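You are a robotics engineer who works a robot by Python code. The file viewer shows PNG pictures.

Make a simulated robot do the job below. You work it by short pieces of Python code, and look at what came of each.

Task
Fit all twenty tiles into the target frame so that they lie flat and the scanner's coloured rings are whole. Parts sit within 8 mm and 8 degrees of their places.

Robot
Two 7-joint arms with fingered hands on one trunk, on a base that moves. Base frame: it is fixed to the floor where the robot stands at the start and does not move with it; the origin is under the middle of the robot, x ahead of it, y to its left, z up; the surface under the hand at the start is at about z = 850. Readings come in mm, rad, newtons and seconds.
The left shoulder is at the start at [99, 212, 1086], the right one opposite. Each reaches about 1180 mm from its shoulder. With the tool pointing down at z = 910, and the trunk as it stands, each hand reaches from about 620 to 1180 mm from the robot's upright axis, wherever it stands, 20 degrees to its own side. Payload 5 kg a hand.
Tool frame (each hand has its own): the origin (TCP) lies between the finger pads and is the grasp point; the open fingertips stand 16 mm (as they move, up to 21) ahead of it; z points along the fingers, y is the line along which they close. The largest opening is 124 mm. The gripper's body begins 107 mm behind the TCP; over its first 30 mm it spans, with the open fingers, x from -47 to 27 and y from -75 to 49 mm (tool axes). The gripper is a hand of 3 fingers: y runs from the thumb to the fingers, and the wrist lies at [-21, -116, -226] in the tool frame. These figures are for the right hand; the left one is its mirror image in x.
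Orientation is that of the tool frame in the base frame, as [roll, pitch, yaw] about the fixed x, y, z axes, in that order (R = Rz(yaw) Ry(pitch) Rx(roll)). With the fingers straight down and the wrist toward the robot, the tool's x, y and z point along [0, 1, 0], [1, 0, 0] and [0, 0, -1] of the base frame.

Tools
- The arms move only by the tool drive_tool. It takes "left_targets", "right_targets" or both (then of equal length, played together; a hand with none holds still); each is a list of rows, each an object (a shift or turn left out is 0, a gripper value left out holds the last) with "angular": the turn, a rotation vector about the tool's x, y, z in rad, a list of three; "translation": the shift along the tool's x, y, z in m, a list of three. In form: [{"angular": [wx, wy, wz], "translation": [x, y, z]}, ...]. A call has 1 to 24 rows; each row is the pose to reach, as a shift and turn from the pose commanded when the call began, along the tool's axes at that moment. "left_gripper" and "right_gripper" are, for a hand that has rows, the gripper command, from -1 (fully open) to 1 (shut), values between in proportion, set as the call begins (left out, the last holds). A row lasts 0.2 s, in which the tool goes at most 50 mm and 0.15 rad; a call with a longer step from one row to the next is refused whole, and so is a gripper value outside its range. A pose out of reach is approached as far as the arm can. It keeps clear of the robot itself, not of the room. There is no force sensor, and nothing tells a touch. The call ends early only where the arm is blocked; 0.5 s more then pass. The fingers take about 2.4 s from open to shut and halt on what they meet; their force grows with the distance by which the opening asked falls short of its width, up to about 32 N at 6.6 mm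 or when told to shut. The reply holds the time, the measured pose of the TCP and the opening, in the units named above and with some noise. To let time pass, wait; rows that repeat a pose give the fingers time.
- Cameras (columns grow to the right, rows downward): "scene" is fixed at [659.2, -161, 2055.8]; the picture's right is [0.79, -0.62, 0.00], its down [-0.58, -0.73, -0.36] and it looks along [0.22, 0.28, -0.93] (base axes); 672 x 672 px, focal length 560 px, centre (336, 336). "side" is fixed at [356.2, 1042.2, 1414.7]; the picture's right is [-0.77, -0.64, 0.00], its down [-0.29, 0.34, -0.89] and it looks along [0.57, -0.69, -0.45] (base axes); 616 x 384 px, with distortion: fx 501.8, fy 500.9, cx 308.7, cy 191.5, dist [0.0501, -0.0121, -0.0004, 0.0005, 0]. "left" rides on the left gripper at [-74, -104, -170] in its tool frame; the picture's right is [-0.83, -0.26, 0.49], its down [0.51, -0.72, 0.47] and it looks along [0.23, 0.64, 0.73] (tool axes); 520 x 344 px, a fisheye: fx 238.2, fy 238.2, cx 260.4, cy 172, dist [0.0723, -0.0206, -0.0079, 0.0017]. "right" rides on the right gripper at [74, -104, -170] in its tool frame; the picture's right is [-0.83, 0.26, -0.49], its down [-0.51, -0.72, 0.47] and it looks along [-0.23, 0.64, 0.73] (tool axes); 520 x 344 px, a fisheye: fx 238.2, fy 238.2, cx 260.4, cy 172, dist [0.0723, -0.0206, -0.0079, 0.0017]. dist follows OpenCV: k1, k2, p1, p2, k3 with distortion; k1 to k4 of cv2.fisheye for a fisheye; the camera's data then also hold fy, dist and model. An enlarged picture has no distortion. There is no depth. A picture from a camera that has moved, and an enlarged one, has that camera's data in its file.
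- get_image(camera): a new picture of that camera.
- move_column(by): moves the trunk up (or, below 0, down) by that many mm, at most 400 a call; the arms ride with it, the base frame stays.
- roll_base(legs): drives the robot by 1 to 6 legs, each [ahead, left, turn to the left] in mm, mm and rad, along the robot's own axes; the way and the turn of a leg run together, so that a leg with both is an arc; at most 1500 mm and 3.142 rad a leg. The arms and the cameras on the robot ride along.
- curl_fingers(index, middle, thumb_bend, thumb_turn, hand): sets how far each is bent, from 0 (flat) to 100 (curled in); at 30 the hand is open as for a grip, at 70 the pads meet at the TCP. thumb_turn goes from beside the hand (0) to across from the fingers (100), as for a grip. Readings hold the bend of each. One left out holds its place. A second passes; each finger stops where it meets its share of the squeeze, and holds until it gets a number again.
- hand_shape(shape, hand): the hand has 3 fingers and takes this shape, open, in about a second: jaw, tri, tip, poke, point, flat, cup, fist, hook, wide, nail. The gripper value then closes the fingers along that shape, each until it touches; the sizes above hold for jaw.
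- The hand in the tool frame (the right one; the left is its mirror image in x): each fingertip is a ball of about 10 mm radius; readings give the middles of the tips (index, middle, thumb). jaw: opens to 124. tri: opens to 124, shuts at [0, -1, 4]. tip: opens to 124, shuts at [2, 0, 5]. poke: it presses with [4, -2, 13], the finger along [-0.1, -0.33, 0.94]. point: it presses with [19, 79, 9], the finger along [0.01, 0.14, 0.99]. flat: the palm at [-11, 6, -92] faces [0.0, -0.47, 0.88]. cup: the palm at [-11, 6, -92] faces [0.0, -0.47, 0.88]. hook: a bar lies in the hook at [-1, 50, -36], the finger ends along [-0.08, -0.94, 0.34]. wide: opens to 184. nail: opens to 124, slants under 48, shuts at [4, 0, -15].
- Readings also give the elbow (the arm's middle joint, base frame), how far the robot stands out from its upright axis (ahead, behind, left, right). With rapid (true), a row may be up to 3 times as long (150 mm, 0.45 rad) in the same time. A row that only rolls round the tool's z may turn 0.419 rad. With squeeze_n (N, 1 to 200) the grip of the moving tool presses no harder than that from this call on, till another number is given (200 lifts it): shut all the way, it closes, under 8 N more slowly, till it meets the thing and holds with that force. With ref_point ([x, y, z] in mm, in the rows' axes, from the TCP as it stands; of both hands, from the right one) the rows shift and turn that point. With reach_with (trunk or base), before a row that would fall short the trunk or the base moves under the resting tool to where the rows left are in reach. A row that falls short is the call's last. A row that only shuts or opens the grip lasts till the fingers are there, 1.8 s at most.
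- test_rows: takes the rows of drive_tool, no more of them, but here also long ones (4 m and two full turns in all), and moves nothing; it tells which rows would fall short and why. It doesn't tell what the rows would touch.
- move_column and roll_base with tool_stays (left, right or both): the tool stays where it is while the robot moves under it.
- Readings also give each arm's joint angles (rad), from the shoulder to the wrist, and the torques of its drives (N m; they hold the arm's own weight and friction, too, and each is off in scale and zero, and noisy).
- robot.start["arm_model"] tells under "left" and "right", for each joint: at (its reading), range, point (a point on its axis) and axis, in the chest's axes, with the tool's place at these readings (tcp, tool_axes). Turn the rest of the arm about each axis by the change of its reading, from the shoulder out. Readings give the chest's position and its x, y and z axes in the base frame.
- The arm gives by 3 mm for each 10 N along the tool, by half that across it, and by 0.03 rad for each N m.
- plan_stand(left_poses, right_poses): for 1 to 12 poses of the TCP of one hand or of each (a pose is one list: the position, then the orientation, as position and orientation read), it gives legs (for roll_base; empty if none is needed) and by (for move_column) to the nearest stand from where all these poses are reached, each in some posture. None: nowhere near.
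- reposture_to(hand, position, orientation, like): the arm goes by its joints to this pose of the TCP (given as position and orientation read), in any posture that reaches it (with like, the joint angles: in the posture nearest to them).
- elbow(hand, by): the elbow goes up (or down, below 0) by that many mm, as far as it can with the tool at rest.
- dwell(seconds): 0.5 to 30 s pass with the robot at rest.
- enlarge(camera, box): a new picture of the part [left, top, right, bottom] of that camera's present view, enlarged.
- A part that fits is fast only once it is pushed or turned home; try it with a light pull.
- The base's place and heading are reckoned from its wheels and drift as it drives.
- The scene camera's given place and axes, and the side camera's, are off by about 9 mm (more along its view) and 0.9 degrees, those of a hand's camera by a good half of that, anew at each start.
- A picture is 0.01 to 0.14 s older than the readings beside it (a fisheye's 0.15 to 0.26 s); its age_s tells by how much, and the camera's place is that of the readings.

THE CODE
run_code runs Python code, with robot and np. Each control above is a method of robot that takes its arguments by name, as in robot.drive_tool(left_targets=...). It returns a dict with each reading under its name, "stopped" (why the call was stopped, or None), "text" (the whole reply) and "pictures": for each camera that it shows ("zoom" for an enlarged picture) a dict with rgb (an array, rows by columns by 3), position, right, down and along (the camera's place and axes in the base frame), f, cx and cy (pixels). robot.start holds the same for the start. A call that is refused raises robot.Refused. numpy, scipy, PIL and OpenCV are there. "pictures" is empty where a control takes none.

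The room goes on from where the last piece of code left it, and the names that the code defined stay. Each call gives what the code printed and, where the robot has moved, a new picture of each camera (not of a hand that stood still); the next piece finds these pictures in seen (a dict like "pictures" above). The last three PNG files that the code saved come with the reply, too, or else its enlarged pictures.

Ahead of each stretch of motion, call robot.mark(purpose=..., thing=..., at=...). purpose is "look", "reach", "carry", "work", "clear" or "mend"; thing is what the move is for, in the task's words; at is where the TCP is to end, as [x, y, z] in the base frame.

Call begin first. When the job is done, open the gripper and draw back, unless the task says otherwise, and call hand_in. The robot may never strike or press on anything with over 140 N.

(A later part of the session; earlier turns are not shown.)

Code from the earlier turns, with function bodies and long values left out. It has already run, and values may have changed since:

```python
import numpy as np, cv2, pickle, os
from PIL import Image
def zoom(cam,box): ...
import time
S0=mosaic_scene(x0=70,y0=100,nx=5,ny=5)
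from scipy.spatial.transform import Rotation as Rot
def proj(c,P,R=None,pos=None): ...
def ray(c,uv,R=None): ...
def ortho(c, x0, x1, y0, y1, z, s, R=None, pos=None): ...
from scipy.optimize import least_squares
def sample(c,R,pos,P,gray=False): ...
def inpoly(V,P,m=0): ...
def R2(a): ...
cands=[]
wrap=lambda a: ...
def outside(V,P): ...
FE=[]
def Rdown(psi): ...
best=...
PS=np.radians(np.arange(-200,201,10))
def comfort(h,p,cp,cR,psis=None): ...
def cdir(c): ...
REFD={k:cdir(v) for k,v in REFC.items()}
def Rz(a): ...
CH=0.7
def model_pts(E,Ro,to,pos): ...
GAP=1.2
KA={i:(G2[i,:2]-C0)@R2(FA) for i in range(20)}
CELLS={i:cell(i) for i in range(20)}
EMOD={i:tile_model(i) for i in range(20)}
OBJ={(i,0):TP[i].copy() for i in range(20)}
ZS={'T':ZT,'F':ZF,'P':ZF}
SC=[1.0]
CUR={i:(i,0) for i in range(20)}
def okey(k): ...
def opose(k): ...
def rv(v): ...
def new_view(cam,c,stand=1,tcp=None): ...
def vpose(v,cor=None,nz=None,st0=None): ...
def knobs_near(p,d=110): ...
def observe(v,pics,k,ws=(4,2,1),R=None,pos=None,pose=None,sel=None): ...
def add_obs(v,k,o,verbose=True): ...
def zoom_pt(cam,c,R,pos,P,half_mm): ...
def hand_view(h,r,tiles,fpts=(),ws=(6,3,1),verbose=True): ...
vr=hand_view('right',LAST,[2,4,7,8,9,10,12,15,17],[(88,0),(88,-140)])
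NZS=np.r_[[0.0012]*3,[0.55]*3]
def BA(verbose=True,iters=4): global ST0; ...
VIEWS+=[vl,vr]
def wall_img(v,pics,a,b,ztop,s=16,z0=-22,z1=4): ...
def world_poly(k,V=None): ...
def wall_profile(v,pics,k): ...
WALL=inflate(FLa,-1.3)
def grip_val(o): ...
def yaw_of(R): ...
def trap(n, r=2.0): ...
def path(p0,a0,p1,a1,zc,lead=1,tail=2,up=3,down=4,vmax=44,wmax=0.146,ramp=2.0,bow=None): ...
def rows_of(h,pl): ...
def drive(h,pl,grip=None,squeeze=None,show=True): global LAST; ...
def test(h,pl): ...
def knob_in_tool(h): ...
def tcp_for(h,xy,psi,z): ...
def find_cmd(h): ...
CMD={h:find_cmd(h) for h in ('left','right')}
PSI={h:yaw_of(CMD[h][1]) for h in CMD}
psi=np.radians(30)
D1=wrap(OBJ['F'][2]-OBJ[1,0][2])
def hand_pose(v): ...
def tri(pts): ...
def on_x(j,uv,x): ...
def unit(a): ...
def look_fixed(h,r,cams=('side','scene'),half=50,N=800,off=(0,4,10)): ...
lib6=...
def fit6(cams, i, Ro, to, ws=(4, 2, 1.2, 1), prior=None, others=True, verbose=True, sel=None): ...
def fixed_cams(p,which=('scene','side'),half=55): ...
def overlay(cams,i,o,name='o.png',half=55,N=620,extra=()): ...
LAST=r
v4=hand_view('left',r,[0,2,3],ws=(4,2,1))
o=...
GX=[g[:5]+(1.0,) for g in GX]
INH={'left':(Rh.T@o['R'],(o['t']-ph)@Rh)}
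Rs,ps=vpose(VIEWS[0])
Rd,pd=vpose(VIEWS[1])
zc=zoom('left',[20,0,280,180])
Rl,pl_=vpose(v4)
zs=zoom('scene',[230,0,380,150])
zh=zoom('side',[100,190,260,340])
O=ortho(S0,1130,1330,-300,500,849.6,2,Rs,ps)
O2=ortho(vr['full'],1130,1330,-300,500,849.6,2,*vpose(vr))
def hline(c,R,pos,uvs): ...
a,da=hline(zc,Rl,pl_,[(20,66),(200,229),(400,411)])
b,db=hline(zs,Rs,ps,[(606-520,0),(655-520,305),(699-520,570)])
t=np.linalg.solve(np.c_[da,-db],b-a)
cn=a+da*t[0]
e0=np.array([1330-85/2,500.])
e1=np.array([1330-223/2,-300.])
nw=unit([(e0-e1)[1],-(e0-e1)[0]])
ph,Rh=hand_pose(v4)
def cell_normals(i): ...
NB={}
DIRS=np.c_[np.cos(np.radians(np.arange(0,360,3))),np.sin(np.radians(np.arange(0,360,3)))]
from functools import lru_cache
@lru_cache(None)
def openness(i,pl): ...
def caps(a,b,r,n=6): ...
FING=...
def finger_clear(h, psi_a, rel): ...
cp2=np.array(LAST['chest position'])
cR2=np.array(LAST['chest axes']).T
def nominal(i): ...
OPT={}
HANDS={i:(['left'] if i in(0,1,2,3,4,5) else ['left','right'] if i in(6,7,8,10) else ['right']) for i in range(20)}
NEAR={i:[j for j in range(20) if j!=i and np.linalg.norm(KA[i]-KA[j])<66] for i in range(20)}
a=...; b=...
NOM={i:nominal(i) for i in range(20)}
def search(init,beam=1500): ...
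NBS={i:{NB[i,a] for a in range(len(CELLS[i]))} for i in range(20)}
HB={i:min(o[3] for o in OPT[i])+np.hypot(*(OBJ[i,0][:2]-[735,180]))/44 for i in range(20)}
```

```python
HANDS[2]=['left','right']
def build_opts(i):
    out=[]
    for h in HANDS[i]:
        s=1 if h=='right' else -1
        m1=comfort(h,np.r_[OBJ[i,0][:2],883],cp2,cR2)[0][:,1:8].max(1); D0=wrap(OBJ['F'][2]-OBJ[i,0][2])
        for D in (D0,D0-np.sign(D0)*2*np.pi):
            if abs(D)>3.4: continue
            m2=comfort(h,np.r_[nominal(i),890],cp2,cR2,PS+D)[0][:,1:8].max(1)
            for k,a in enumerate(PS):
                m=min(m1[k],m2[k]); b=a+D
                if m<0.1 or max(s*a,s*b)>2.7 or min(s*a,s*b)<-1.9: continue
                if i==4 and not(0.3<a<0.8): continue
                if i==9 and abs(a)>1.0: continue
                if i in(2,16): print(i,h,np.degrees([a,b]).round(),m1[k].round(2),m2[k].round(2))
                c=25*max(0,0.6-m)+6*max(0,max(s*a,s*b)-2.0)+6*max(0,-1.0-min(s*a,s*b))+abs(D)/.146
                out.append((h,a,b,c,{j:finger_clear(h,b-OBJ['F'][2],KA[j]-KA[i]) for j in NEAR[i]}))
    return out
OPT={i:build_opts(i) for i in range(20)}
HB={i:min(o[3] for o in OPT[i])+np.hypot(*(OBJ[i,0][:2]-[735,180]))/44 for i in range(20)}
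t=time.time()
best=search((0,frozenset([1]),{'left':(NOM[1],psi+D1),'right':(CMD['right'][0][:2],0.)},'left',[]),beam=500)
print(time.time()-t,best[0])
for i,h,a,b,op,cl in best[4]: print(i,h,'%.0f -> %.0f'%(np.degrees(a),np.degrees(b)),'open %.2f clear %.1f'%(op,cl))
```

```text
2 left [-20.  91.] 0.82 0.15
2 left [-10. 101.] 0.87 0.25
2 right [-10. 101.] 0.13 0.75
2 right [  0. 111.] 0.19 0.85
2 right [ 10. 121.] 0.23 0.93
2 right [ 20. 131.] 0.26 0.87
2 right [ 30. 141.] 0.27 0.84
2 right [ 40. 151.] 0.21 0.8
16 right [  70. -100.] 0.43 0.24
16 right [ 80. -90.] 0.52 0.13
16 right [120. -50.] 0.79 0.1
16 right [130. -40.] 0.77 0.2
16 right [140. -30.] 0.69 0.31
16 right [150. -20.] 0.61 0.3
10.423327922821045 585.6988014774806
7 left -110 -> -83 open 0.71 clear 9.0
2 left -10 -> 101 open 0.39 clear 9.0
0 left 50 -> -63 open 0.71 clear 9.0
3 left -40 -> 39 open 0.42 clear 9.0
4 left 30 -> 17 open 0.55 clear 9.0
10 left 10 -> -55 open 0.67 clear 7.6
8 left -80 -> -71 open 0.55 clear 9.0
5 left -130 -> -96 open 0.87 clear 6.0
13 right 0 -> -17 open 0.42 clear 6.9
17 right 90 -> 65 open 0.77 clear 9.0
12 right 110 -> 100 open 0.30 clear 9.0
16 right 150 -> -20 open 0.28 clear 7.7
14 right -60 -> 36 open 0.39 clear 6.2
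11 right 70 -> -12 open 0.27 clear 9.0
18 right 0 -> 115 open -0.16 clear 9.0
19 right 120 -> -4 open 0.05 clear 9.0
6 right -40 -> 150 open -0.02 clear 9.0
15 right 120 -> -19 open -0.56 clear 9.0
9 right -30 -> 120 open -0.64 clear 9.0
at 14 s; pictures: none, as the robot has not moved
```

```python
def pen(op): return 40*max(0,0.35-op)+(15 if op<0.1 else 0)
ALL=np.arange(1<<20,dtype=np.int32); POP=np.zeros(1<<20,np.int8)
for i in range(20): POP+=((ALL>>i)&1).astype(np.int8)
PEN={}
for i in range(20):
    nb=sorted(j for j in NBS[i] if j!='w'); PEN[i]=(nb,np.array([pen(openness(i,frozenset(j for k,j in enumerate(nb) if m>>k&1))) for m in range(1<<len(nb))]))
LASTP={i:(0 if i in(7,9) else 6 if 'w' in NBS[i] else 12) for i in range(20)}
HH=np.full(1<<20,1e9,np.float32); HH[-1]=0
for n_ in range(19,-1,-1):
    S=ALL[POP==n_]; b=np.full(len(S),1e9,np.float32)
    for i in range(20):
        m=((S>>i)&1)==0; s=S[m]; nb,tb=PEN[i]; idx=sum(((s>>j)&1)<<k for k,j in enumerate(nb))
        b[m]=np.minimum(b[m],HH[s|(1<<i)]+(tb[idx] if n_<19 else LASTP[i]))
    HH[S]=b
print(HH[2])
def search(init,beam=1500,sw=8):
    B=[init]
    for step in range(20-len(init[1])):
        NX={}
        for cost,pl,st,last,hist in B:
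            for i in range(20):
                if i in pl: continue
                op=openness(i,frozenset(j for j in pl if j in NBS[i])); c0=cost+(pen(op) if len(pl)<19 else LASTP[i]); npl=pl|{i}
                for h,a,b,c,fc in OPT[i]:
                    cl=min([9]+[x for j,x in fc.items() if j in pl]); p,ya=st[h]
                    cc=c0+c+4*max(0,5-cl)+(30 if cl<2 else 0)+max(np.hypot(*(p-OBJ[i,0][:2]))/44,abs(a-ya)/.146)+1.5*abs(a-ya)+(sw if h!=last else 0)
                    key=(npl,i,h,round(b/.8))
                    if key not in NX or cc<NX[key][0]: NX[key]=(cc,npl,{**st,h:(NOM[i],b)},h,hist+[(i,h,a,b,op,cl)])
        B=sorted(NX.values(),key=lambda s:s[0]+HH[sum(1<<j for j in s[1])]+sum(HB[i] for i in range(20) if i not in s[1]))[:beam]
    return B[0]
t=time.time()
best=search((0,frozenset([1]),{'left':(NOM[1],psi+D1),'right':(CMD['right'][0][:2],0.)},'left',[]),beam=1200)
print(time.time()-t,best[0])
for i,h,a,b,op,cl in best[4]: print(i,h,'%.0f -> %.0f'%(np.degrees(a),np.degrees(b)),'open %.2f clear %.1f'%(op,cl))
```

```text
79.93719
17.97921633720398 582.1771298030666
0 left -20 -> -133 open 0.71 clear 9.0
3 left -130 -> -51 open 0.42 clear 9.0
7 left -50 -> -23 open 0.71 clear 9.0
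9 right -30 -> 120 open 0.71 clear 9.0
15 right 120 -> -19 open 0.14 clear 9.0
4 left 20 -> 7 open 0.55 clear 9.0
10 left -10 -> -75 open 0.67 clear 9.0
5 left -130 -> -96 open 0.35 clear 6.0
2 right 0 -> 111 open 0.39 clear 9.0
13 right 60 -> 43 open 0.42 clear 8.1
17 right 90 -> 65 open 0.45 clear 9.0
18 right 0 -> 115 open 0.14 clear 9.0
12 right 110 -> 100 open 0.02 clear 9.0
8 right 80 -> 89 open 0.11 clear 4.5
16 right 150 -> -20 open 0.28 clear 7.7
14 right -60 -> 36 open 0.39 clear 6.2
11 right 70 -> -12 open 0.27 clear 9.0
6 right -40 -> 150 open -0.12 clear 9.0
19 right 120 -> -4 open -0.74 clear 9.0
at 14 s; pictures: none, as the robot has not moved
```

```python
from scipy.optimize import linprog
WN=(lambda d:np.c_[d[:,1],-d[:,0]]/np.linalg.norm(d,axis=1)[:,None])(np.roll(WALL,-1,0)-WALL); WB=(WALL*WN).sum(1)
CON=[]   # (i,j,normal out of i, point in asm axes, nominal gap)
for e,i,a,j,b,th,ln in cands:
    n=cell_normals(i)[0][a]; V=CELLS[i]+KA[i]
    for p in (V[a],V[(a+1)%len(V)]): CON.append((i,j,n,p,GAP))
for i,a,k in FE:
    V=CELLS[i]+KA[i]
    for p in (V[a],V[(a+1)%len(V)]): CON.append((i,'w',WN[k],p,WB[k]-p@WN[k]))
print(np.round([c[4] for c in CON if c[1]=='w'],2))
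def jac(i,n,p): d=p-KA[i]; return np.array([n[0],n[1],d[0]*n[1]-d[1]*n[0]])
def layout(order,done,gmin=0.45,tcap=2.2,dmax=2.2,slide=2.5,verbose=False):
    # done: {tile: (dx,dy,dyaw) in asm axes}; returns final and entry offsets
    ix={i:9*k for k,i in enumerate(order)}; n=9*len(order); A=[];B=[]; rank={i:k for k,i in enumerate(order)}; rank.update({i:-1 for i in done}); rank['w']=-2
    ne=n+5*len(order)
    for i,j,nn,p,g in CON:
        if i in done and (j=='w' or j in done): continue
        late=i if rank[i]>rank[j] else j
        for entry in (0,1):
            row=np.zeros(ne); b=g
            for t,s in ((i,1),(j,-1)):
                if t=='w': continue
                J=s*jac(t,nn,p)
                if t in done: b-=J@done[t]
                elif entry and t==late: row[ix[t]+3:ix[t]+5]+=J[:2]; row[ix[t]+2]+=J[2]
                else: row[ix[t]:ix[t]+3]+=J
            if entry: row[ix[late]+5]=1; row[ix[late]+6]=1; row[ix[late]+7]=1
            else: b-=gmin; row[ix[late]+8]=-1
            A.append(row);B.append(b)
    c=np.zeros(ne); bd=[]
    for k,i in enumerate(order):
        o=ix[i]; bd+=[(-dmax,dmax)]*2+[(-.012,.012)]+[(None,None)]*2+[(-5,1.2),(0,.4),(0,tcap-1.6),(0,None)]; c[o+5:o+9]=[-10,-4,-1.5,60]
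        e=n+5*k
        for q,(cols,w) in enumerate((([(o,1)],.05),([(o+1,1)],.05),([(o+2,1)],15),([(o+3,1),(o,-1)],.25),([(o+4,1),(o+1,-1)],.25))):
            for s in (1,-1):
                row=np.zeros(ne); row[e+q]=-1
                for cc,ww in cols: row[cc]=s*ww
                A.append(row);B.append(0)
            c[e+q]=w
    bd+=[(0,None),(0,None),(0,None),(0,slide),(0,slide)]*len(order)
    x=linprog(c,A_ub=np.array(A),b_ub=np.array(B),bounds=bd,method='highs').x
    out={i:(x[ix[i]:ix[i]+3],np.r_[x[ix[i]+3:ix[i]+5],x[ix[i]+2]],x[ix[i]+5:ix[i]+8].sum()) for i in order}
    if verbose: print(' '.join('%d:%.1f'%(i,out[i][2]) for i in order))
    return out
O1=[1]+[b[0] for b in best[4]]
for O_ in (O1,[1,0,3,2,8,15,6,12,14,19,11,16,18,17,13,9,5,10,4,7],[1,0,3,2,8,15,6,12,14,19,11,16,18,17,13,4,7,10,5,9],[1,0,3,2,8,7,4,10,5,9,15,13,17,18,12,16,14,11,6,19],[1,0,3,2,8,4,7,10,5,9,15,6,19,13,11,17,14,16,12,18],[1,0,3,2,8,15,6,19,12,14,11,16,18,9,17,13,5,10,4,7]):
    L_=layout(O_,{},verbose=True)
```

```text
[1.04 1.02 1.09 1.06 1.   1.03 1.03 1.05 1.07 1.   1.1  1.09 1.19 1.14
 0.94 0.93 0.9  0.88 1.22 1.19 0.96 0.94 0.84 0.76 0.93 0.9  1.   0.92
 1.09 1.04 0.92 0.84 1.14 1.09 1.14 1.1 ]
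1:2.2 0:2.2 3:2.2 7:2.2 9:2.2 15:1.6 4:2.2 10:2.2 5:2.2 2:1.9 13:2.2 17:2.2 18:1.6 12:1.9 8:1.6 16:1.9 14:2.2 11:2.2 6:1.6 19:1.6
1:2.2 0:2.2 3:2.2 2:2.2 8:2.2 15:1.6 6:2.2 12:1.8 14:2.0 19:2.2 11:2.0 16:2.2 18:2.2 17:2.2 13:2.2 9:1.6 5:1.6 10:1.9 4:1.6 7:1.8
1:2.2 0:2.2 3:2.2 2:2.2 8:2.2 15:1.6 6:2.2 12:1.9 14:2.1 19:2.2 11:2.0 16:2.2 18:2.2 17:2.2 13:2.2 4:1.6 7:1.9 10:2.2 5:2.0 9:1.5
1:2.2 0:2.2 3:2.2 2:2.2 8:2.2 7:2.2 4:2.2 10:2.2 5:2.2 9:1.6 15:1.6 13:1.6 17:2.2 18:1.7 12:1.4 16:2.2 14:2.2 11:2.2 6:1.7 19:1.4
1:2.2 0:2.2 3:2.2 2:2.1 8:2.2 4:2.2 7:1.6 10:2.2 5:2.2 9:1.3 15:1.6 6:2.2 19:1.6 13:1.6 11:2.2 17:1.9 14:2.2 16:2.2 12:1.5 18:1.6
1:2.2 0:2.2 3:2.2 2:2.2 8:2.2 15:1.6 6:2.2 19:2.2 12:1.9 14:2.2 11:1.7 16:2.2 18:2.2 9:1.6 17:2.2 13:2.2 5:1.6 10:1.9 4:1.6 7:1.7
at 14 s; pictures: none, as the robot has not moved
```

```python
def yaws(order,hands,st,done):
    B=[(0,st,[])]; pl=set(done)
    for i in order:
        NX={}
        for cost,s,hist in B:
            for h,a,b,c,fc in OPT[i]:
                if h!=hands[i]: continue
                cl=min([9]+[x for j,x in fc.items() if j in pl]); p,ya=s[h]
                cc=cost+c+4*max(0,6-cl)+(30 if cl<2 else 0)+max(np.hypot(*(p-OBJ[i,0][:2]))/44,abs(a-ya)/.146)+1.5*abs(a-ya)
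                key=round(b,2)
                if key not in NX or cc<NX[key][0]: NX[key]=(cc,{**s,h:(NOM[i],b)},hist+[(i,h,a,b,cl)])
        B=list(NX.values()); pl.add(i)
    return min(B,key=lambda s:s[0])
HAND={i:('left' if i in(0,1,2,3,4,5,6,7,8,10) else 'right') for i in range(20)}
st={'left':(NOM[1],psi+D1),'right':(CMD['right'][0][:2],0.)}
for O_ in ([1,0,3,2,8,6,15,12,14,19,11,16,18,17,13,9,5,10,4,7],[1,0,3,2,8,6,15,14,12,19,11,16,18,17,13,9,5,10,4,7],[1,2,0,3,6,8,15,14,12,16,18,11,19,13,17,9,5,10,4,7],[1,0,3,2,8,6,7,4,10,5,15,9,19,13,17,11,14,12,16,18],[1,0,3,2,8,6,7,4,10,5,9,15,14,12,16,18,17,11,13,19],[1,0,3,2,8,15,6,12,14,19,11,16,18,17,13,9,5,10,4,7],[1,0,3,2,8,15,6,14,12,16,18,11,19,13,17,9,5,10,4,7]):
    L_=layout(O_,{},verbose=True); y=yaws(O_[1:],HAND,st,[1]); print('   cost %.0f'%y[0],' '.join('%d:%.0f>%.0f(%.0f)'%(i,np.degrees(a),np.degrees(b),cl) for i,h,a,b,cl in y[2]))
```

```text
1:2.2 0:2.2 3:1.6 2:2.2 8:2.2 6:2.2 15:1.2 12:1.8 14:1.6 19:2.2 11:2.2 16:2.1 18:2.0 17:2.2 13:2.0 9:1.5 5:1.6 10:1.8 4:1.4 7:1.6
   cost 488 0:-20>-133(9) 3:-130>-51(9) 2:-10>101(9) 8:30>39(7) 6:30>-140(9) 15:100>-39(9) 12:-10>-20(9) 14:-60>36(7) 19:120>-4(9) 11:70>-12(9) 16:70>-100(7) 18:-10>105(9) 17:90>65(6) 13:60>43(9) 9:-30>120(9) 5:-110>-76(7) 10:-20>-85(9) 4:20>7(9) 7:-40>-13(9)
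1:2.2 0:2.2 3:1.6 2:2.2 8:2.2 6:2.2 15:1.2 14:2.2 12:1.2 19:2.2 11:2.0 16:2.2 18:2.1 17:2.2 13:2.1 9:1.5 5:1.5 10:1.7 4:1.5 7:1.6
   cost 482 0:-20>-133(9) 3:-130>-51(9) 2:-10>101(9) 8:30>39(7) 6:30>-140(9) 15:100>-39(9) 14:-60>36(7) 12:110>100(9) 19:120>-4(9) 11:70>-12(9) 16:70>-100(7) 18:-10>105(9) 17:90>65(6) 13:60>43(9) 9:-30>120(9) 5:-110>-76(7) 10:-20>-85(9) 4:20>7(9) 7:-40>-13(9)
1:2.2 2:2.2 0:2.2 3:1.6 6:2.2 8:1.6 15:1.2 14:2.2 12:1.2 16:2.2 18:1.8 11:2.0 19:1.2 13:2.2 17:1.5 9:1.4 5:1.6 10:1.8 4:1.4 7:1.6
   cost 466 2:-20>91(9) 0:60>-53(9) 3:-40>39(9) 6:30>-140(9) 8:-80>-71(9) 15:100>-39(9) 14:-60>36(7) 12:110>100(9) 16:140>-30(9) 18:0>115(9) 11:110>28(9) 19:120>-4(9) 13:0>-17(9) 17:-10>-35(9) 9:-30>120(9) 5:-110>-76(7) 10:-20>-85(9) 4:20>7(9) 7:-40>-13(9)
1:2.2 0:2.2 3:1.6 2:2.2 8:2.2 6:2.2 7:2.2 4:2.2 10:2.2 5:2.2 15:1.2 9:1.4 19:1.8 13:1.6 17:2.2 11:1.6 14:2.2 12:1.4 16:1.6 18:1.3
   cost 464 0:-20>-133(9) 3:-130>-51(9) 2:-10>101(9) 8:30>39(7) 6:30>-140(9) 7:-90>-63(9) 4:20>7(9) 10:-20>-85(9) 5:-130>-96(6) 15:100>-39(9) 9:-30>120(9) 19:120>-4(9) 13:60>43(8) 17:90>65(9) 11:70>-12(9) 14:-60>36(7) 12:110>100(9) 16:150>-20(8) 18:0>115(9)
1:2.2 0:2.2 3:1.6 2:2.2 8:2.2 6:2.2 7:2.2 4:2.2 10:2.2 5:2.2 9:1.2 15:1.2 14:2.2 12:1.2 16:2.2 18:1.5 17:2.2 11:1.9 13:1.4 19:1.2
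   cost 456 0:-20>-133(9) 3:-130>-51(9) 2:-10>101(9) 8:30>39(7) 6:30>-140(9) 7:-90>-63(9) 4:20>7(9) 10:-20>-85(9) 5:-130>-96(6) 9:-30>120(9) 15:120>-19(9) 14:-60>36(7) 12:110>100(9) 16:140>-30(9) 18:0>115(9) 17:90>65(6) 11:70>-12(9) 13:60>43(8) 19:100>-24(9)
1:2.2 0:2.2 3:2.2 2:2.2 8:2.2 15:1.6 6:2.2 12:1.8 14:2.0 19:2.2 11:2.0 16:2.2 18:2.2 17:2.2 13:2.2 9:1.6 5:1.6 10:1.9 4:1.6 7:1.8
   cost 488 0:-20>-133(9) 3:-130>-51(9) 2:-10>101(9) 8:30>39(7) 15:100>-39(9) 6:30>-140(7) 12:-10>-20(9) 14:-60>36(7) 19:120>-4(9) 11:70>-12(9) 16:70>-100(7) 18:-10>105(9) 17:90>65(6) 13:60>43(9) 9:-30>120(9) 5:-110>-76(7) 10:-20>-85(9) 4:20>7(9) 7:-40>-13(9)
1:2.2 0:2.2 3:2.2 2:2.2 8:2.0 15:1.6 6:2.2 14:2.2 12:1.4 16:2.2 18:2.1 11:2.2 19:1.2 13:2.2 17:1.6 9:1.5 5:1.7 10:1.9 4:1.2 7:1.6
   cost 469 0:-20>-133(9) 3:-130>-51(9) 2:-10>101(9) 8:30>39(7) 15:100>-39(9) 6:30>-140(7) 14:-60>36(7) 12:110>100(9) 16:140>-30(9) 18:0>115(9) 11:110>28(9) 19:120>-4(9) 13:0>-17(9) 17:-10>-35(9) 9:-30>120(9) 5:-110>-76(7) 10:-20>-85(9) 4:20>7(9) 7:-40>-13(9)
at 14 s; pictures: none, as the robot has not moved
```

```python
ORDER=[1,0,3,15,2,8,6,19,12,14,11,16,18,17,13,9,5,10,4,7]; DONE={}
L_=layout(ORDER,{},verbose=True); y=yaws(ORDER[1:],HAND,st,[1]); print('   cost %.0f'%y[0],' '.join('%d:%.0f>%.0f(%.0f)'%(i,np.degrees(a),np.degrees(b),cl) for i,h,a,b,cl in y[2]))
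print({i:(L_[i][0].round(2).tolist(),L_[i][1][:2].round(1).tolist()) for i in ORDER[:4]})
lib7=r'''
def asm2w(i,d,z): return Rz(OBJ['F'][2]+d[2]),np.r_[R2(OBJ['F'][2])@(KA[i]*SC[0]+d[:2])+OBJ['F'][:2],z]
def w2asm(i,x): return np.r_[(x[:2]-OBJ['F'][:2])@R2(OBJ['F'][2])-KA[i]*SC[0],wrap(x[2]-OBJ['F'][2])]
def hand_for(h,Rt,tt):
    Ri,ti=INH[h]; Rh=Rt@Ri.T; return tt-Rh@ti,Rh
def split_R(R,near):
    a=yaw_of(R); a=near+wrap(a-near); return a,Rot.from_matrix(Rdown(a).T@R).as_rotvec()
def full_path(h,p1,R1,near,zc,hold=0,**kw):
    p0,R0=CMD[h]; a0,e0=split_R(R0,PSI[h]); a1,e1=split_R(R1,near); pl=path(p0,a0,p1,a1,zc,**kw); N=len(pl)
    lead=kw.get('lead',1); tail=kw.get('tail',2); s=np.r_[np.zeros(lead),trap(N-lead-tail),np.ones(tail)]
    out=[(p,Rdown(a)@rv(e0+(e1-e0)*s[k])) for k,(p,a) in enumerate(pl)]
    return out+[out[-1]]*hold,a1
def check_carry(h,i,pl):
    Ri,ti=INH[h]; worst=99; P=[CMD[h]]+pl
    others=[(j,opose(k)[1]) for j,k in CUR.items() if k is not None and j!=i]
    for (pa,Ra),(pb,Rb) in zip(P[:-1],P[1:]):
        for u in (.25,.5,.75,1):
            p=pa+u*(pb-pa); R=Ra@rv(u*Rot.from_matrix(Ra.T@Rb).as_rotvec()); t=p+R@ti; V=(np.c_[CELLS[i],np.zeros(len(CELLS[i]))]@(R@Ri).T+t)[:,:2]; zb=t[2]-12.5
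            for j,k in others:
                dxy=outside(V,k[:2]).max()-7; dz=zb-(k[2]+19); worst=min(worst,max(dxy,dz))
    return worst
'''
exec(lib7)
Rt,tt=asm2w(1,L_[1][1],ZS['P']+15.5); p1,R1=hand_for('left',Rt,tt)
pl,a1=full_path('left',p1,R1,psi+D1,932,lead=0,tail=1,up=3,down=4)
print(len(pl),np.degrees(a1),p1,check_carry('left',1,pl),test('left',pl))
```

```text
1:2.2 0:2.2 3:2.2 15:1.6 2:2.2 8:2.2 6:2.2 19:2.2 12:1.8 14:2.0 11:2.0 16:2.2 18:2.2 17:2.2 13:2.2 9:1.6 5:1.6 10:1.9 4:1.6 7:1.8
   cost 490 0:-20>-133(9) 3:-130>-51(9) 15:100>-39(9) 2:-10>101(9) 8:30>39(7) 6:30>-140(7) 19:100>-24(9) 12:-10>-20(9) 14:-60>36(7) 11:110>28(6) 16:70>-100(7) 18:-10>105(9) 17:90>65(6) 13:60>43(9) 9:-30>120(9) 5:-110>-76(7) 10:-20>-85(9) 4:20>7(9) 7:-40>-13(9)
{1: ([-0.17, 0.61, 0.0], [0.6, -1.1]), 0: ([0.2, 0.66, 0.0], [-1.2, -1.1]), 3: ([-0.67, 0.64, 0.0], [0.1, -1.9]), 15: ([0.61, 1.39, 0.0], [-0.5, -1.1])}
23 -130.04088230962714 [709.81917276 304.53333148 905.28505926] 16.619106546957255 every row is in reach
at 14 s; pictures: scene, side
```

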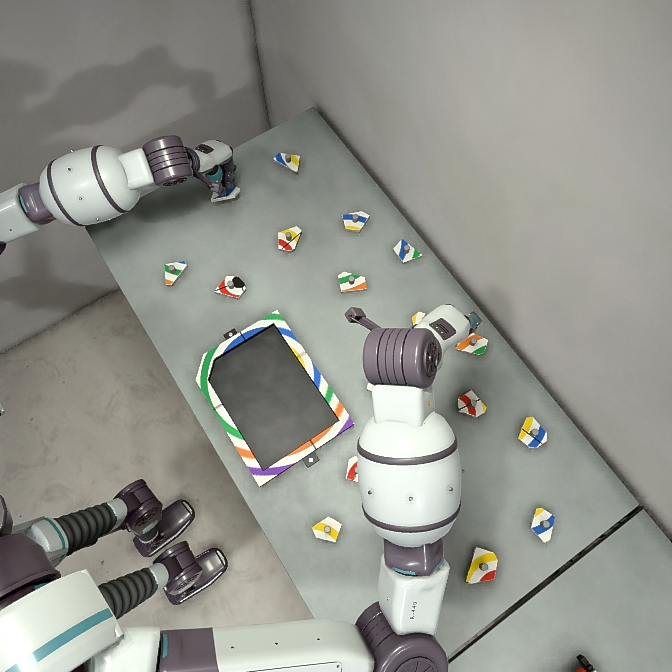

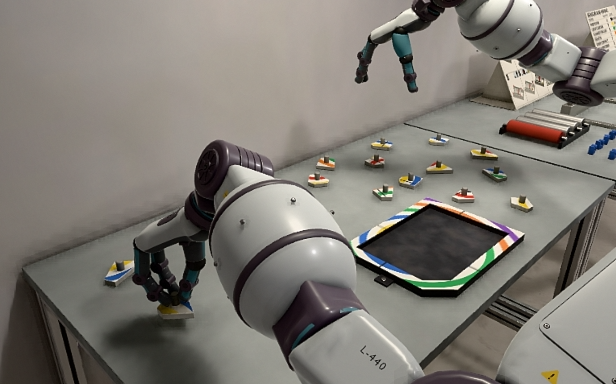

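```python
robot.mark(purpose='carry',thing='tile',at=(p1-[0,0,15.5]).round().tolist())
r=drive('left',pl); PSI['left']=a1
r=robot.dwell(seconds=0.5); LAST=r
FPTS=[(88,110),(88,20),(88,-70),(88,-170),(0,113),(-90,95),(-128,20),(-128,-70),(-128,-170),(-20,-183)]
v5=hand_view('left',r,[j for j in range(20) if CUR[j] is not None and np.linalg.norm(OBJ[CUR[j]][:2]-p1[:2])<520],FPTS,ws=(5,2,1))
VIEWS.append(v5); BA(); print([(u['nz']*[1e3,1e3,1e3,1,1,1]).round(1) for u in VIEWS[2:]])
ph,Rh=hand_pose(v5); Ro,to=Rh@INH['left'][0],ph+Rh@INH['left'][1]; R,pos=vpose(v5)
cams=[(zoom_pt('left',v5['full'],R,pos,to,55),R,pos)]+fixed_cams(to)
for sub in ([0],[1],[2],[0,1],[0,1,2]): o=fit6([cams[k] for k in sub],1,Ro,to)
print('want',asm2w(1,L_[1][1],ZS['P']+15.5)[1].round(2),np.degrees(OBJ['F'][2]))
overlay(cams,1,o); print((o['t']-ph)@Rh,np.degrees(o['R'][:,2]@Rh))
```

```text
left t 19.1 pos [709.6 304.2 905.7] err [-0.2 -0.3  0.4] [-4.8  1.1  1.5] open 2.5 elbow [ 514.  708. 1030.] q [ 1.06  0.83 -0.79  2.04  1.72 -1.63 -1.25] chest z 1292.5
  (10, 0) 70 0.16 [-1.   5.   0.4]; x (12, 0) None; x (14, 0) None; x (16, 0) None; x F (488, np.float64(0.71), np.float64(0.11));
left [-0.6 -0.6];left [-1.  -0.3];right [-0.3 -0. ];right [ 0.1 -0.2];side [-0.1 -0.6];side [-0.1 -0.5];side [-0.5  1. ];side [-0.5  2.3];side [-0.7  1.8];scene [-0.6  0.3];left [-0.2  0.4];BA rms 0.148 Z {'T': np.float64(861.83), 'F': np.float64(867.82), 'P': np.float64(867.82)} sdZ 0.92 sc 1.0024 F [760.47 216.42] -5.03 [0.54 0.58]
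  scene [-0.64  0.03  0.62] [ -2.  -11.9  -8.2] [1.1 0.7 1.6]
  side [ 0.41  0.49 -0.27] [-10.9  -7.6  10.5] [1.  0.8 1. ]
  left [0.11 0.13 0.36] [-2.4 -4.8 10.1] [0.6 0.6 0.6]
  right [-0.32 -0.05 -0.32] [4.6 5.9 2.5] [0.8 0.7 0.9]
  st0 [-3.060e-01  3.072e+00 -2.000e-03]
[array([-0.6,  1. , -0.7,  0. , -0.1, -0. ]), array([ 1.5, -1. ,  0.3, -0.1,  0.2,  0.5]), array([-2. ,  0.2, -0.5,  0.7,  0.5, -0.3]), array([-1.4,  1.2, -0. , -0. , -0.3, -0.5]), array([ 0.5, -1. , -0. ,  0.3, -0.1,  0. ]), array([ 0.4,  0.3,  0.4, -0.1, -0.3, -0.5]), array([ 0.5,  0.6,  1.7, -1. ,  0.5, -0.2]), array([-1.2, -1. , -0.8, -0.1, -0.5,  0.9])]
  tile 1 t [710.75 299.34 885.84] yaw -5.68 tilt [ 0.76 -0.87] n [107] frac 0.99 rms 0.03 sd [0.64 0.66 0.46] [0.06 0.28 0.35]
  tile 1 t [709.98 300.08 884.57] yaw -5.89 tilt [ 1.32 -1.11] n [79] frac 0.99 rms 0.08 sd [0.8  1.38 0.23] [0.24 1.38 3.75]
  tile 1 t [710.6  297.64 884.41] yaw -6.11 tilt [ 0.41 -0.35] n [33] frac 1.00 rms 0.06 sd [1.22 1.59 1.77] [2.12 4.52 3.1 ]
  tile 1 t [710.47 299.18 886.07] yaw -4.88 tilt [-0.93 -2.42] n [106, 56] frac 0.87 rms 0.15 sd [0.63 0.38 0.18] [0.06 0.12 0.08]
  tile 1 t [710.38 299.03 886.06] yaw -4.77 tilt [-1.81 -2.67] n [104, 63, 28] frac 0.88 rms 0.16 sd [0.34 0.27 0.14] [0.05 0.07 0.07]
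want [709.83 299.04 883.32] -5.0289141567091376
[ 2.93746352  2.24475035 20.54335719] [ -2.14836553   2.03663921 -57.21925355]
at 20 s; pictures: scene, left, side, o.png
```

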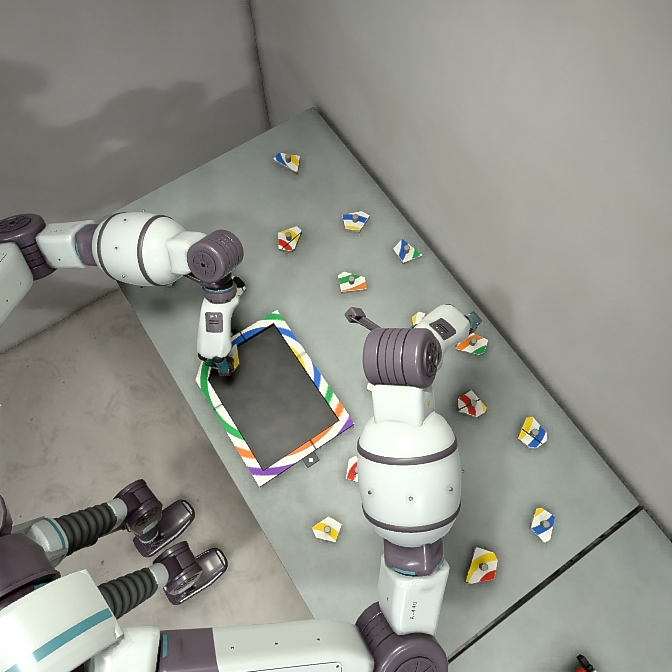

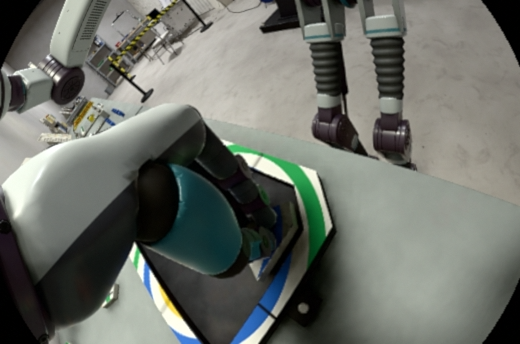

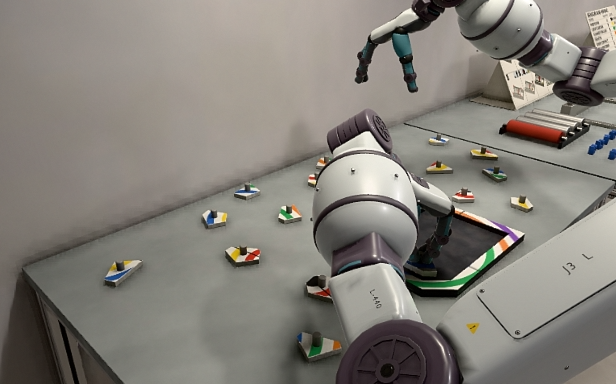

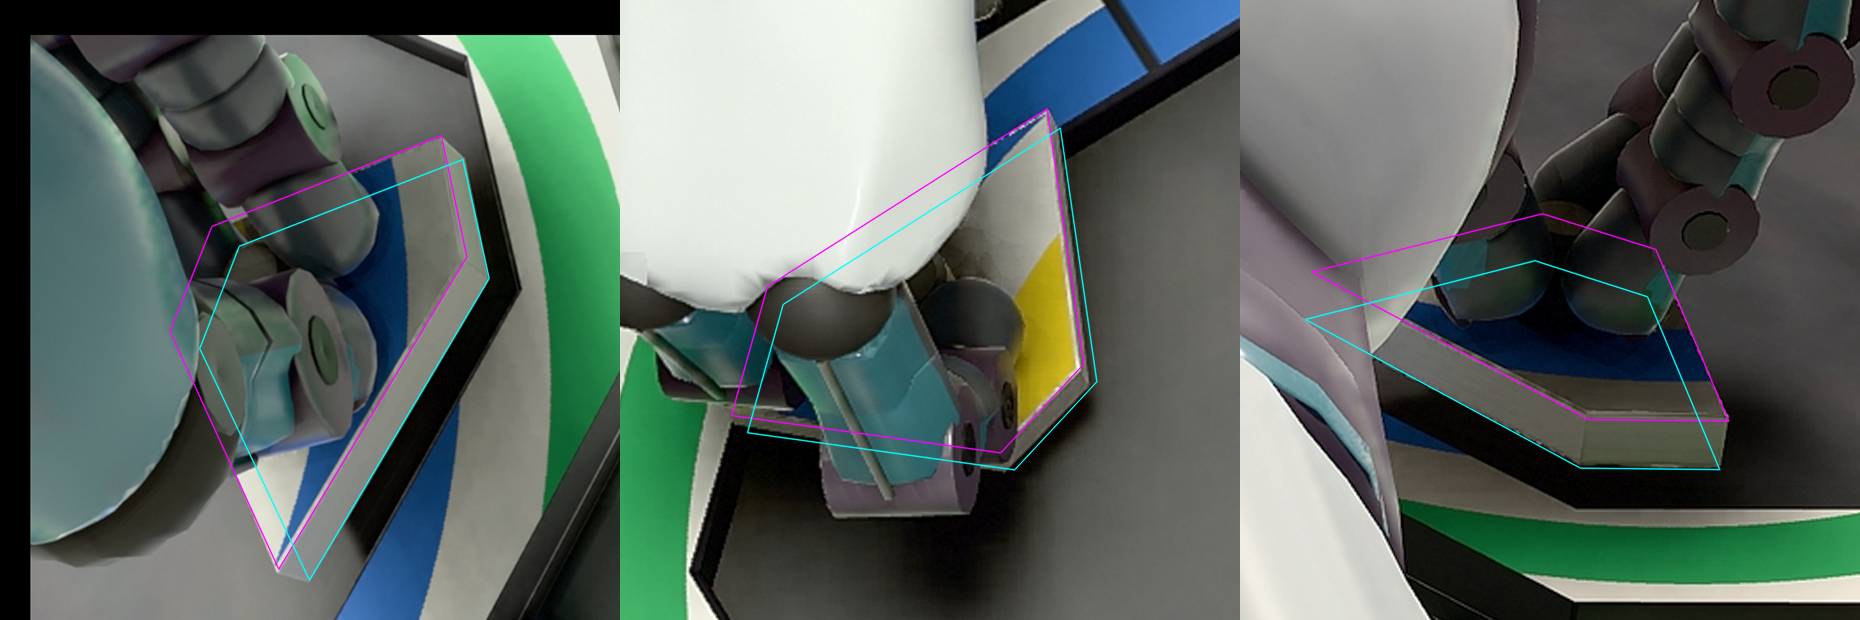

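```python
lib8=r'''
from scipy.ndimage import gaussian_filter1d as gf
def with_bottom(i):
    V=CELLS[i]; out=[EMOD[i]]
    for k in range(len(V)):
        a,b=V[k],V[(k+1)%len(V)]; ln=np.linalg.norm(b-a); t=(b-a)/ln; P=a+np.arange(1.5,ln-1.5,1.2)[:,None]*t
        out.append(np.c_[P,np.tile([t[1],-t[0]],(len(P),1)),np.full(len(P),9),np.full(len(P),k)])
    return np.vstack(out)
EBOT={i:with_bottom(i) for i in range(20)}
ZB=11.3
def measure(c,R,pos,E,Ro,to,w=2.0,knobs=(),sc=1.0,occl=()):
    o=np.arange(-w-1.6,w+1.601,0.1)
    XL=model_pts(E,Ro,to,pos); bt=E[:,4]==9; vv=(pos-to)@Ro-XL; sl=(vv[:,:2]*E[:,2:4]).sum(1)/vv[:,2]
    XL[bt,2]=-ZB; lo=bt&(sl>1); XL[lo,2]=-ZB-CH; XL[lo,:2]-=CH*E[lo,2:4]
    X=(XL*sc)@Ro.T+to; N=np.c_[E[:,2:4],np.zeros(len(E))]@Ro.T
    ok=(((X-pos)@R[2])>20)&~(bt&(sl*11<w+.8))
    d=X-pos; d/=np.linalg.norm(d,axis=1)[:,None]
    for kb,ka in knobs:
        for hh in (0,5,10,15,19): ok&=np.linalg.norm(np.cross(d,kb+ka*hh-pos),axis=1)>8.8
    for V,z0 in occl:
        for zz in (z0,z0-6,z0-12):
            ok&=~inpoly(V,(pos+d*((zz-pos[2])/d[:,2])[:,None])[:,:2],-2.0)
    uv=proj(c,X,R,pos); H,W=c['rgb'].shape[:2]
    ok&=(uv[:,0]>3)&(uv[:,0]<W-3)&(uv[:,1]>3)&(uv[:,1]<H-3)
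    idx=np.nonzero(ok)[0]
    if len(idx)<3: return idx[:0],np.zeros((0,3)),np.zeros(0),np.zeros((0,3))
    X=X[idx];N=N[idx];ty=E[idx,4].astype(int); T=np.cross(Ro[:,2],N)
    Q=X[:,None,:]+o[None,:,None]*N[:,None,:]
    Is=[sample(c,R,pos,Q+T[:,None,:]*d) for d in (-.35,0,.35)]; I=np.mean(Is,0); good=np.min(Is,axis=(0,2,3))>=0
    I=np.maximum(I,0); Y=I.mean(-1); wg=np.percentile(I.min(-1),88)+1
    wl=np.maximum(gf(I.min(-1),3,axis=1).max(1),.35*wg)+1; Cd=cdir(I*np.clip(190/wl,1,2.5)[:,None,None]); Yn=Y/wl[:,None]
    F=np.zeros(Y.shape); lab=ty%10
    for k in range(2,8):
        m=lab==k
        if m.any(): F[m]=Cd[m]@REFD[k]/(REFD[k]@REFD[k])
    m=(lab==1)|(lab==8); F[m]=1-Yn[m]
    m=(lab==0)|(lab==9); F[m]=Yn[m]
    g=-gf(F,2.5,axis=1,order=1)
    g8=np.minimum(np.roll(g,-12,1),-np.roll(g,12,1))*.5+(np.roll(g,-12,1)-np.roll(g,12,1))*.25
    g[lab==8]=g8[lab==8]; g[lab==9]=np.linalg.norm(gf(I[lab==9],2.5,axis=1,order=1),axis=-1) if (lab==9).any() else 0
    gs=g*(1-0.35*(o/w)**2); gs[:,:16]=-1; gs[:,-16:]=-1
    j=gs.argmax(1); ar=np.arange(len(j))
    a,b,cc=g[ar,j-1],g[ar,j],g[ar,j+1]; den=a-2*b+cc
    off=o[j]+0.1*np.clip(np.where(den<-1e-9,0.5*(a-cc)/np.minimum(den,-1e-9),0),-1,1)
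    good&=(j>16)&(j<len(o)-17)
    Fi,Fo=F[ar,j-8],F[ar,j+8]; Yi,Yo=Yn[ar,j-8],Yn[ar,j+8]; Ci,Co=Cd[ar,j-8],Cd[ar,j+8]; si,so=np.linalg.norm(Ci,axis=1),np.linalg.norm(Co,axis=1)
    v=np.zeros(len(j),bool)
    for k in range(2,8):
        cs=Ci@REFD[k]/np.linalg.norm(REFD[k])/np.maximum(si,1e-6)
        v|=(ty==k)&(Fi>.5)&(Fi-Fo>.4)&(cs>.9)&(Yo>.7)&(so<.3)
        v|=(ty==k+10)&(Fi>.5)&(Fi-F[ar,j+5]>.4)&(cs>.9)&(Yn[ar,j+3]>.35)
    v|=(ty==1)&(Yi<.35)&(Yo>.7)&(so<.25)
    v|=(ty==0)&(Yi>.8)&(si<.22)&(Yi-np.minimum(Yo,Yn[ar,j+5])>.15)&(abs(Yn[ar,j-14]-Yi)<.1)
    v|=(ty==9)&(Y[ar,j-8]>.22*wg)&(si<.25)&(abs(Yn[ar,j-14]-Yi)<.08)&(np.linalg.norm(I[ar,j-6]-I[ar,j+6],axis=1)>.3*wl)
    jj=np.clip(j+20,0,len(o)-1); jm=np.clip(j-20,0,len(o)-1); Im=I.max(-1)
    v|=(ty==8)&(Im[ar,j]<.5*np.minimum(Im[ar,jj],Im[ar,jm]))&(np.minimum(Im[ar,jj],Im[ar,jm])>.3*wg)
    v&=good
    Xm=X+off[:,None]*N; n=np.cross(Xm-pos,T); n/=np.linalg.norm(n,axis=1)[:,None]
    return idx[v],(n@R.T)[v],off[v],XL[idx[v]]
def fit_cam(v,ws=(6,3,1.5,1),keys=None):
    sg=NZS*3
    for w in ws:
        R,pos=vpose(v); X=[];N=[];Wt=[]
        for k,pics in v['pics'].items():
            if keys is not None and k not in keys: continue
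            Ro,to=opose(k); kn=knobs_near(to,300 if k=='F' else 110)
            for c in pics:
                idx,n,off,XL=measure(c,R,pos,EMOD[okey(k)],Ro,to,w,kn,SC[0],v.get('occl',())); X.append((XL*SC[0])@Ro.T+to);N.append(n)
        X=np.vstack(X);N=np.vstack(N)
        def res(x): R,pos=vpose(v,nz=x); return np.r_[((X-pos)*(N@R)).sum(1),x/sg*.5]
        s=least_squares(res,v['nz'],loss='cauchy',f_scale=w*.2,x_scale=sg); v['nz']=s.x
    r=s.fun[:-6]; return len(r),(abs(r)<.45).mean()
def hand_view(h,r,tiles,fpts=(),verbose=True,occl=()):
    c=robot.get_image(camera=h)['pictures'][h]; v=new_view(h,c,1,np.array(r[h+'_position'],float)); R,pos=vpose(v); v['pics']={}; v['full']=c; v['read']={k:x for k,x in r.items() if k not in('pictures','text')}; v['occl']=occl
    for i in tiles:
        k=CUR[i]; z=zoom_pt(h,c,R,pos,opose(k)[1],52)
        if z is not None: v['pics'][k]=[z]
    zs=[zoom_pt(h,c,R,pos,np.r_[R2(OBJ['F'][2])@np.array(p)+OBJ['F'][:2],ZS['F']],55) for p in fpts]; zs=[z for z in zs if z is not None]
    if zs: v['pics']['F']=zs
    solve_view(v,verbose); return v
def solve_view(v,verbose=True):
    v['obs']={}; q=fit_cam(v)
    for k,pics in v['pics'].items(): add_obs(v,k,observe(v,pics,k,(1.5,1)),verbose)
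    if verbose: print('\n  cam fit',q[0],round(q[1],2),(v['nz']*[1e3,1e3,1e3,1,1,1]).round(1))
'''
exec(lib8)
lib6=lib6.replace("E=EMOD[i]; Rp","E=EBOT[i]; Rp"); exec(lib6)
v5['nz']=np.zeros(6); solve_view(v5); BA(); print([(u['nz']*[1e3,1e3,1e3,1,1,1]).round(1) for u in VIEWS[2:]])
ph,Rh=hand_pose(v5); Ro,to=Rh@INH['left'][0],ph+Rh@INH['left'][1]
cams=[(cams[0][0],)+vpose(v5),(cams[1][0],)+vpose(VIEWS[0]),(cams[2][0],)+vpose(VIEWS[1])]
for sub in ([0],[1],[2],[0,1],[1,2],[0,1,2]): o=fit6([cams[k] for k in sub],1,Ro,to)
print('want',asm2w(1,L_[1][1],ZS['P']+15.5)[1].round(2),np.degrees(OBJ['F'][2]))
overlay(cams,1,o); print((o['t']-ph)@Rh,np.degrees(o['R'][:,2]@Rh))
```

```text
(10, 0) 68 0.15 [ 0.1 -0.2  0.2]; x (12, 0) None; x (14, 0) None; x (16, 0) None;  F 1304 0.14 [0. 0. 0.];
  cam fit 1381 1.0 [-0.7 -2.1  1.3 -1.2 -0.3  1.3]
left [-0.4 -0.7];left [-0.9 -0.4];right [-0.3 -0.2];right [ 0.2 -0.3];side [-0.1 -0.5];side [-0.2 -0.4];side [-0.5  1. ];side [-0.6  2.3];side [-0.9  1.8];scene [-0.3  0.4];left [0.  0.3];BA rms 0.148 Z {'T': np.float64(861.73), 'F': np.float64(867.71), 'P': np.float64(867.71)} sdZ 0.90 sc 1.0026 F [760.96 216.16] -5.0 [0.43 0.42]
  scene [-0.64  0.02  0.59] [ -1.2 -12.   -8.3] [0.9 0.7 1.5]
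  side [ 0.41  0.46 -0.28] [-10.8  -7.7  10.7] [0.9 0.8 1. ]
  left [0.08 0.11 0.33] [-2.2 -5.2 10.2] [0.5 0.5 0.6]
  right [-0.3  -0.06 -0.34] [4.9 5.7 2.9] [0.7 0.7 0.8]
  st0 [-2.000e-01  3.086e+00 -2.000e-03]
[array([-0.6,  0.9, -0.9,  0. , -0.1, -0.1]), array([ 1.5, -1. ,  0.4, -0. ,  0.2,  0.5]), array([-2.1,  0.1, -0.9,  0.8,  0.5, -0.4]), array([-1.4,  1.2, -0.1,  0.1, -0.3, -0.5]), array([ 0.5, -1.1, -0.3,  0.3, -0.1, -0.1]), array([ 0.5,  0.3,  0.1, -0.1, -0.3, -0.6]), array([ 0.6,  0.6,  1.4, -1. ,  0.5, -0.3]), array([-1. , -1.2,  0.6, -0.3, -0.5,  1.2])]
  tile 1 t [710.19 298.84 885.75] yaw -5.58 tilt [-0.59 -1.08] n [168] frac 1.00 rms 0.06 sd [0.28 0.49 0.33] [0.05 0.17 0.29]
  tile 1 t [710.41 299.77 884.63] yaw -5.85 tilt [ 1.33 -0.96] n [112] frac 0.96 rms 0.07 sd [0.37 0.71 0.16] [0.16 0.96 2.68]
  tile 1 t [713.6  291.54 880.29] yaw -5.72 tilt [-0.39 -0.64] n [93] frac 0.99 rms 0.12 sd [0.46 0.53 0.67] [1.12 2.64 1.93]
  tile 1 t [710.32 299.18 886.22] yaw -5.75 tilt [-0.08 -0.7 ] n [168, 112] frac 0.98 rms 0.11 sd [0.23 0.14 0.08] [0.03 0.03 0.06]
  tile 1 t [710.33 299.41 885.66] yaw -5.78 tilt [ 1.02 -0.36] n [112, 80] frac 0.94 rms 0.09 sd [0.28 0.15 0.09] [0.05 0.04 0.07]
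  tile 1 t [710.32 299.1  886.04] yaw -5.61 tilt [-0.52 -1.21] n [168, 102, 89] frac 0.96 rms 0.13 sd [0.19 0.11 0.08] [0.03 0.03 0.05]
want [710.27 298.78 883.21] -5.001616954448418
[ 3.01879496  2.15911919 20.91129923] [ -0.20388929   2.07047258 -57.2579944 ]
at 20 s; pictures: o.png
```

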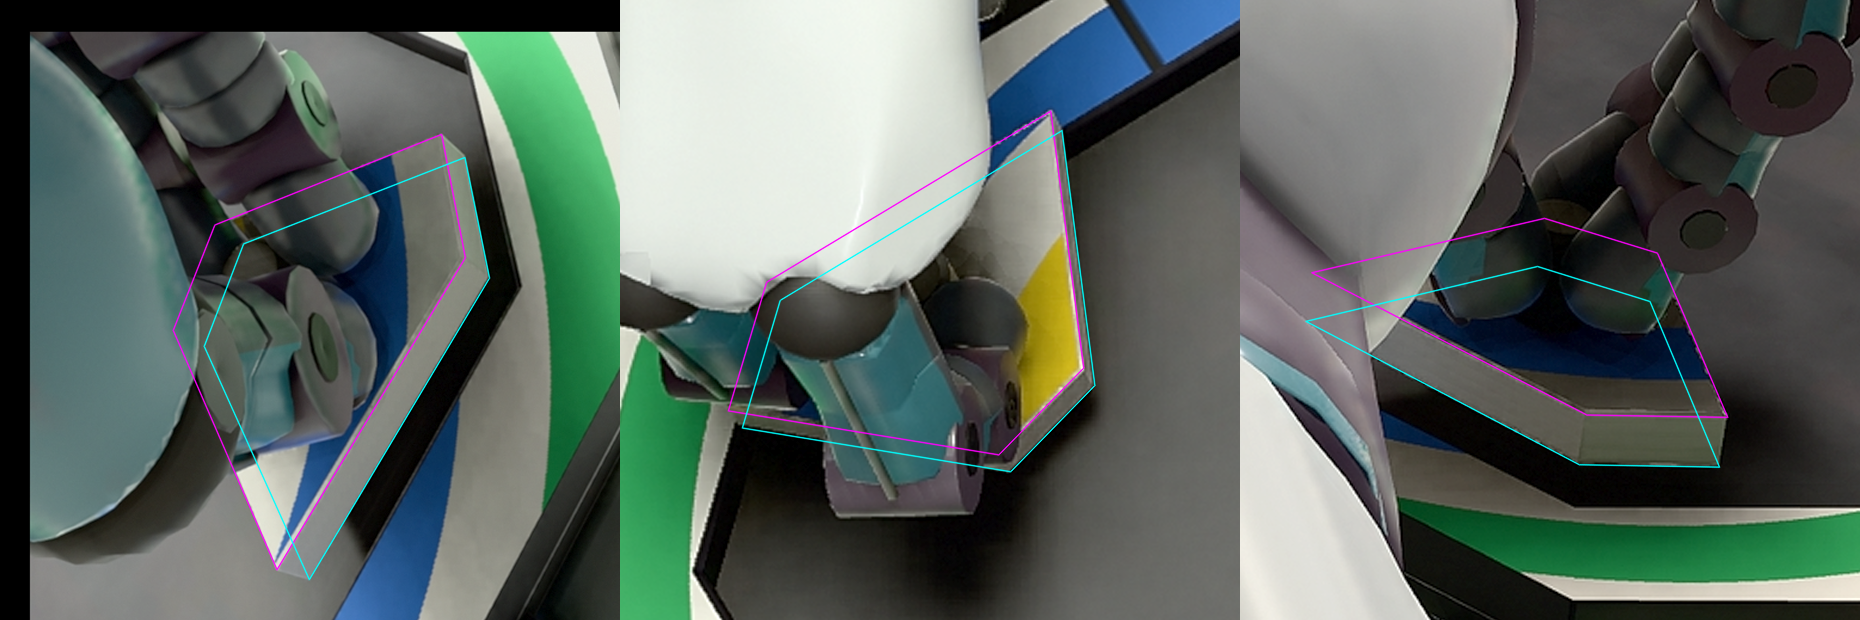

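```python
lib9=r'''
def insert_rows(h,i,o,fin_,ent,tiltgain=0.8,press=0.3):
    p0,R0=CMD[h]; Rm,tm=o['R'],o['t']; h0=tm[2]-ZS['P']
    tl=np.r_[np.radians(o['tilt']),0]; out=[]
    hs=[max(h0-2.5,14.0) if h0>14.5 else h0,10.5,6,2.5,0.8,-press]; us=[0,0,0,.45,1,1]
    for hh,u in zip(hs,us):
        Rt,tt=asm2w(i,ent+(fin_-ent)*u,ZS['P']+hh); Rt=rv(tl*(1-tiltgain))@Rt
        Q=Rt@Rm.T; out.append((tt+Q@(p0-tm),Q@R0))
    return out
def held_pose(h,i,r,guess,fpts=None,which=('scene','side'),addview=True,name='o.png',verbose=False):
    Ro,to=guess; occ=[((np.c_[CELLS[i],np.zeros(len(CELLS[i]))]@Ro.T+to)[:,:2],to[2])]
    tl=[j for j in range(20) if CUR[j] is not None and j not in DONE and np.linalg.norm(OBJ[CUR[j]][:2]-to[:2])<330]
    v=hand_view(h,r,tl,FPTS if fpts is None else fpts,verbose=verbose,occl=occ)
    if addview and 'F' in v['obs']: VIEWS.append(v); BA(False,3)
    ph,Rh=hand_pose(v); Ro,to=Rh@INH[h][0],ph+Rh@INH[h][1]; R,pos=vpose(v)
    cams=[(zoom_pt(h,v['full'],R,pos,to,58),R,pos)]+fixed_cams(to,which)
    o1=fit6(cams[:1],i,Ro,to); o=fit6(cams,i,o1['R'],o1['t'],ws=(1.5,1,1)); o['hand']=o1; o['cams']=cams; o['view']=v
    print('  frame pts',v['obs']['F'][2] if 'F' in v['obs'] else None,'nz',(v['nz']*[1e3,1e3,1e3,1,1,1]).round(1),'in hand',((o['t']-ph)@Rh).round(1),np.degrees(o['R'][:,2]@Rh)[:2].round(1),'asm',(w2asm(i,np.r_[o['t'][:2],o['yaw']])*[1,1,57.3]).round(2),'height %.2f'%(o['t'][2]-ZS['P']))
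    if name: overlay(cams,i,o,name)
    return o
'''
exec(lib9)
ph,Rh=hand_pose(v5); INH['left']=(Rh.T@o['R'],(o['t']-ph)@Rh)
pl=insert_rows('left',1,o,L_[1][0],L_[1][1],tiltgain=.6); print(np.array([p for p,_ in pl]).round(1))
r=drive('left',pl)
o2=held_pose('left',1,r,asm2w(1,L_[1][0],ZS['P']),addview=False)
```

```text
[[710.  304.1 902.8]
 [710.  304.1 897.5]
 [710.  304.1 893. ]
 [709.7 304.9 889.5]
 [709.4 305.9 887.8]
 [709.4 305.9 886.7]]
left t 21.1 pos [710.1 305.  887.5] err [ 0.7 -0.9  0.8] [-1.3  0.4  0.6] open 2.5 elbow [ 513.  706. 1024.] q [ 1.05  0.82 -0.81  2.02  1.7  -1.62 -1.26] chest z 1292.5
  tile 1 t [710.08 301.34 868.5 ] yaw -3.62 tilt [ 1.9  -1.48] n [123] frac 0.97 rms 0.16 sd [0.71 0.68 0.46] [0.06 0.31 0.4 ]
  tile 1 t [710.16 300.72 867.68] yaw -4.88 tilt [-0.19 -0.24] n [110, 81, 75] frac 0.92 rms 0.10 sd [0.24 0.13 0.09] [0.04 0.04 0.05]
  frame pts 949 nz [-2.9 -2.1 -0.1 -1.1  0.5 -0.7] in hand [ 3.8  2.4 19.2] [-0.1  1.8] asm [0.28 0.79 0.12] height -0.03
at 21 s; pictures: scene, left, side, o.png
```

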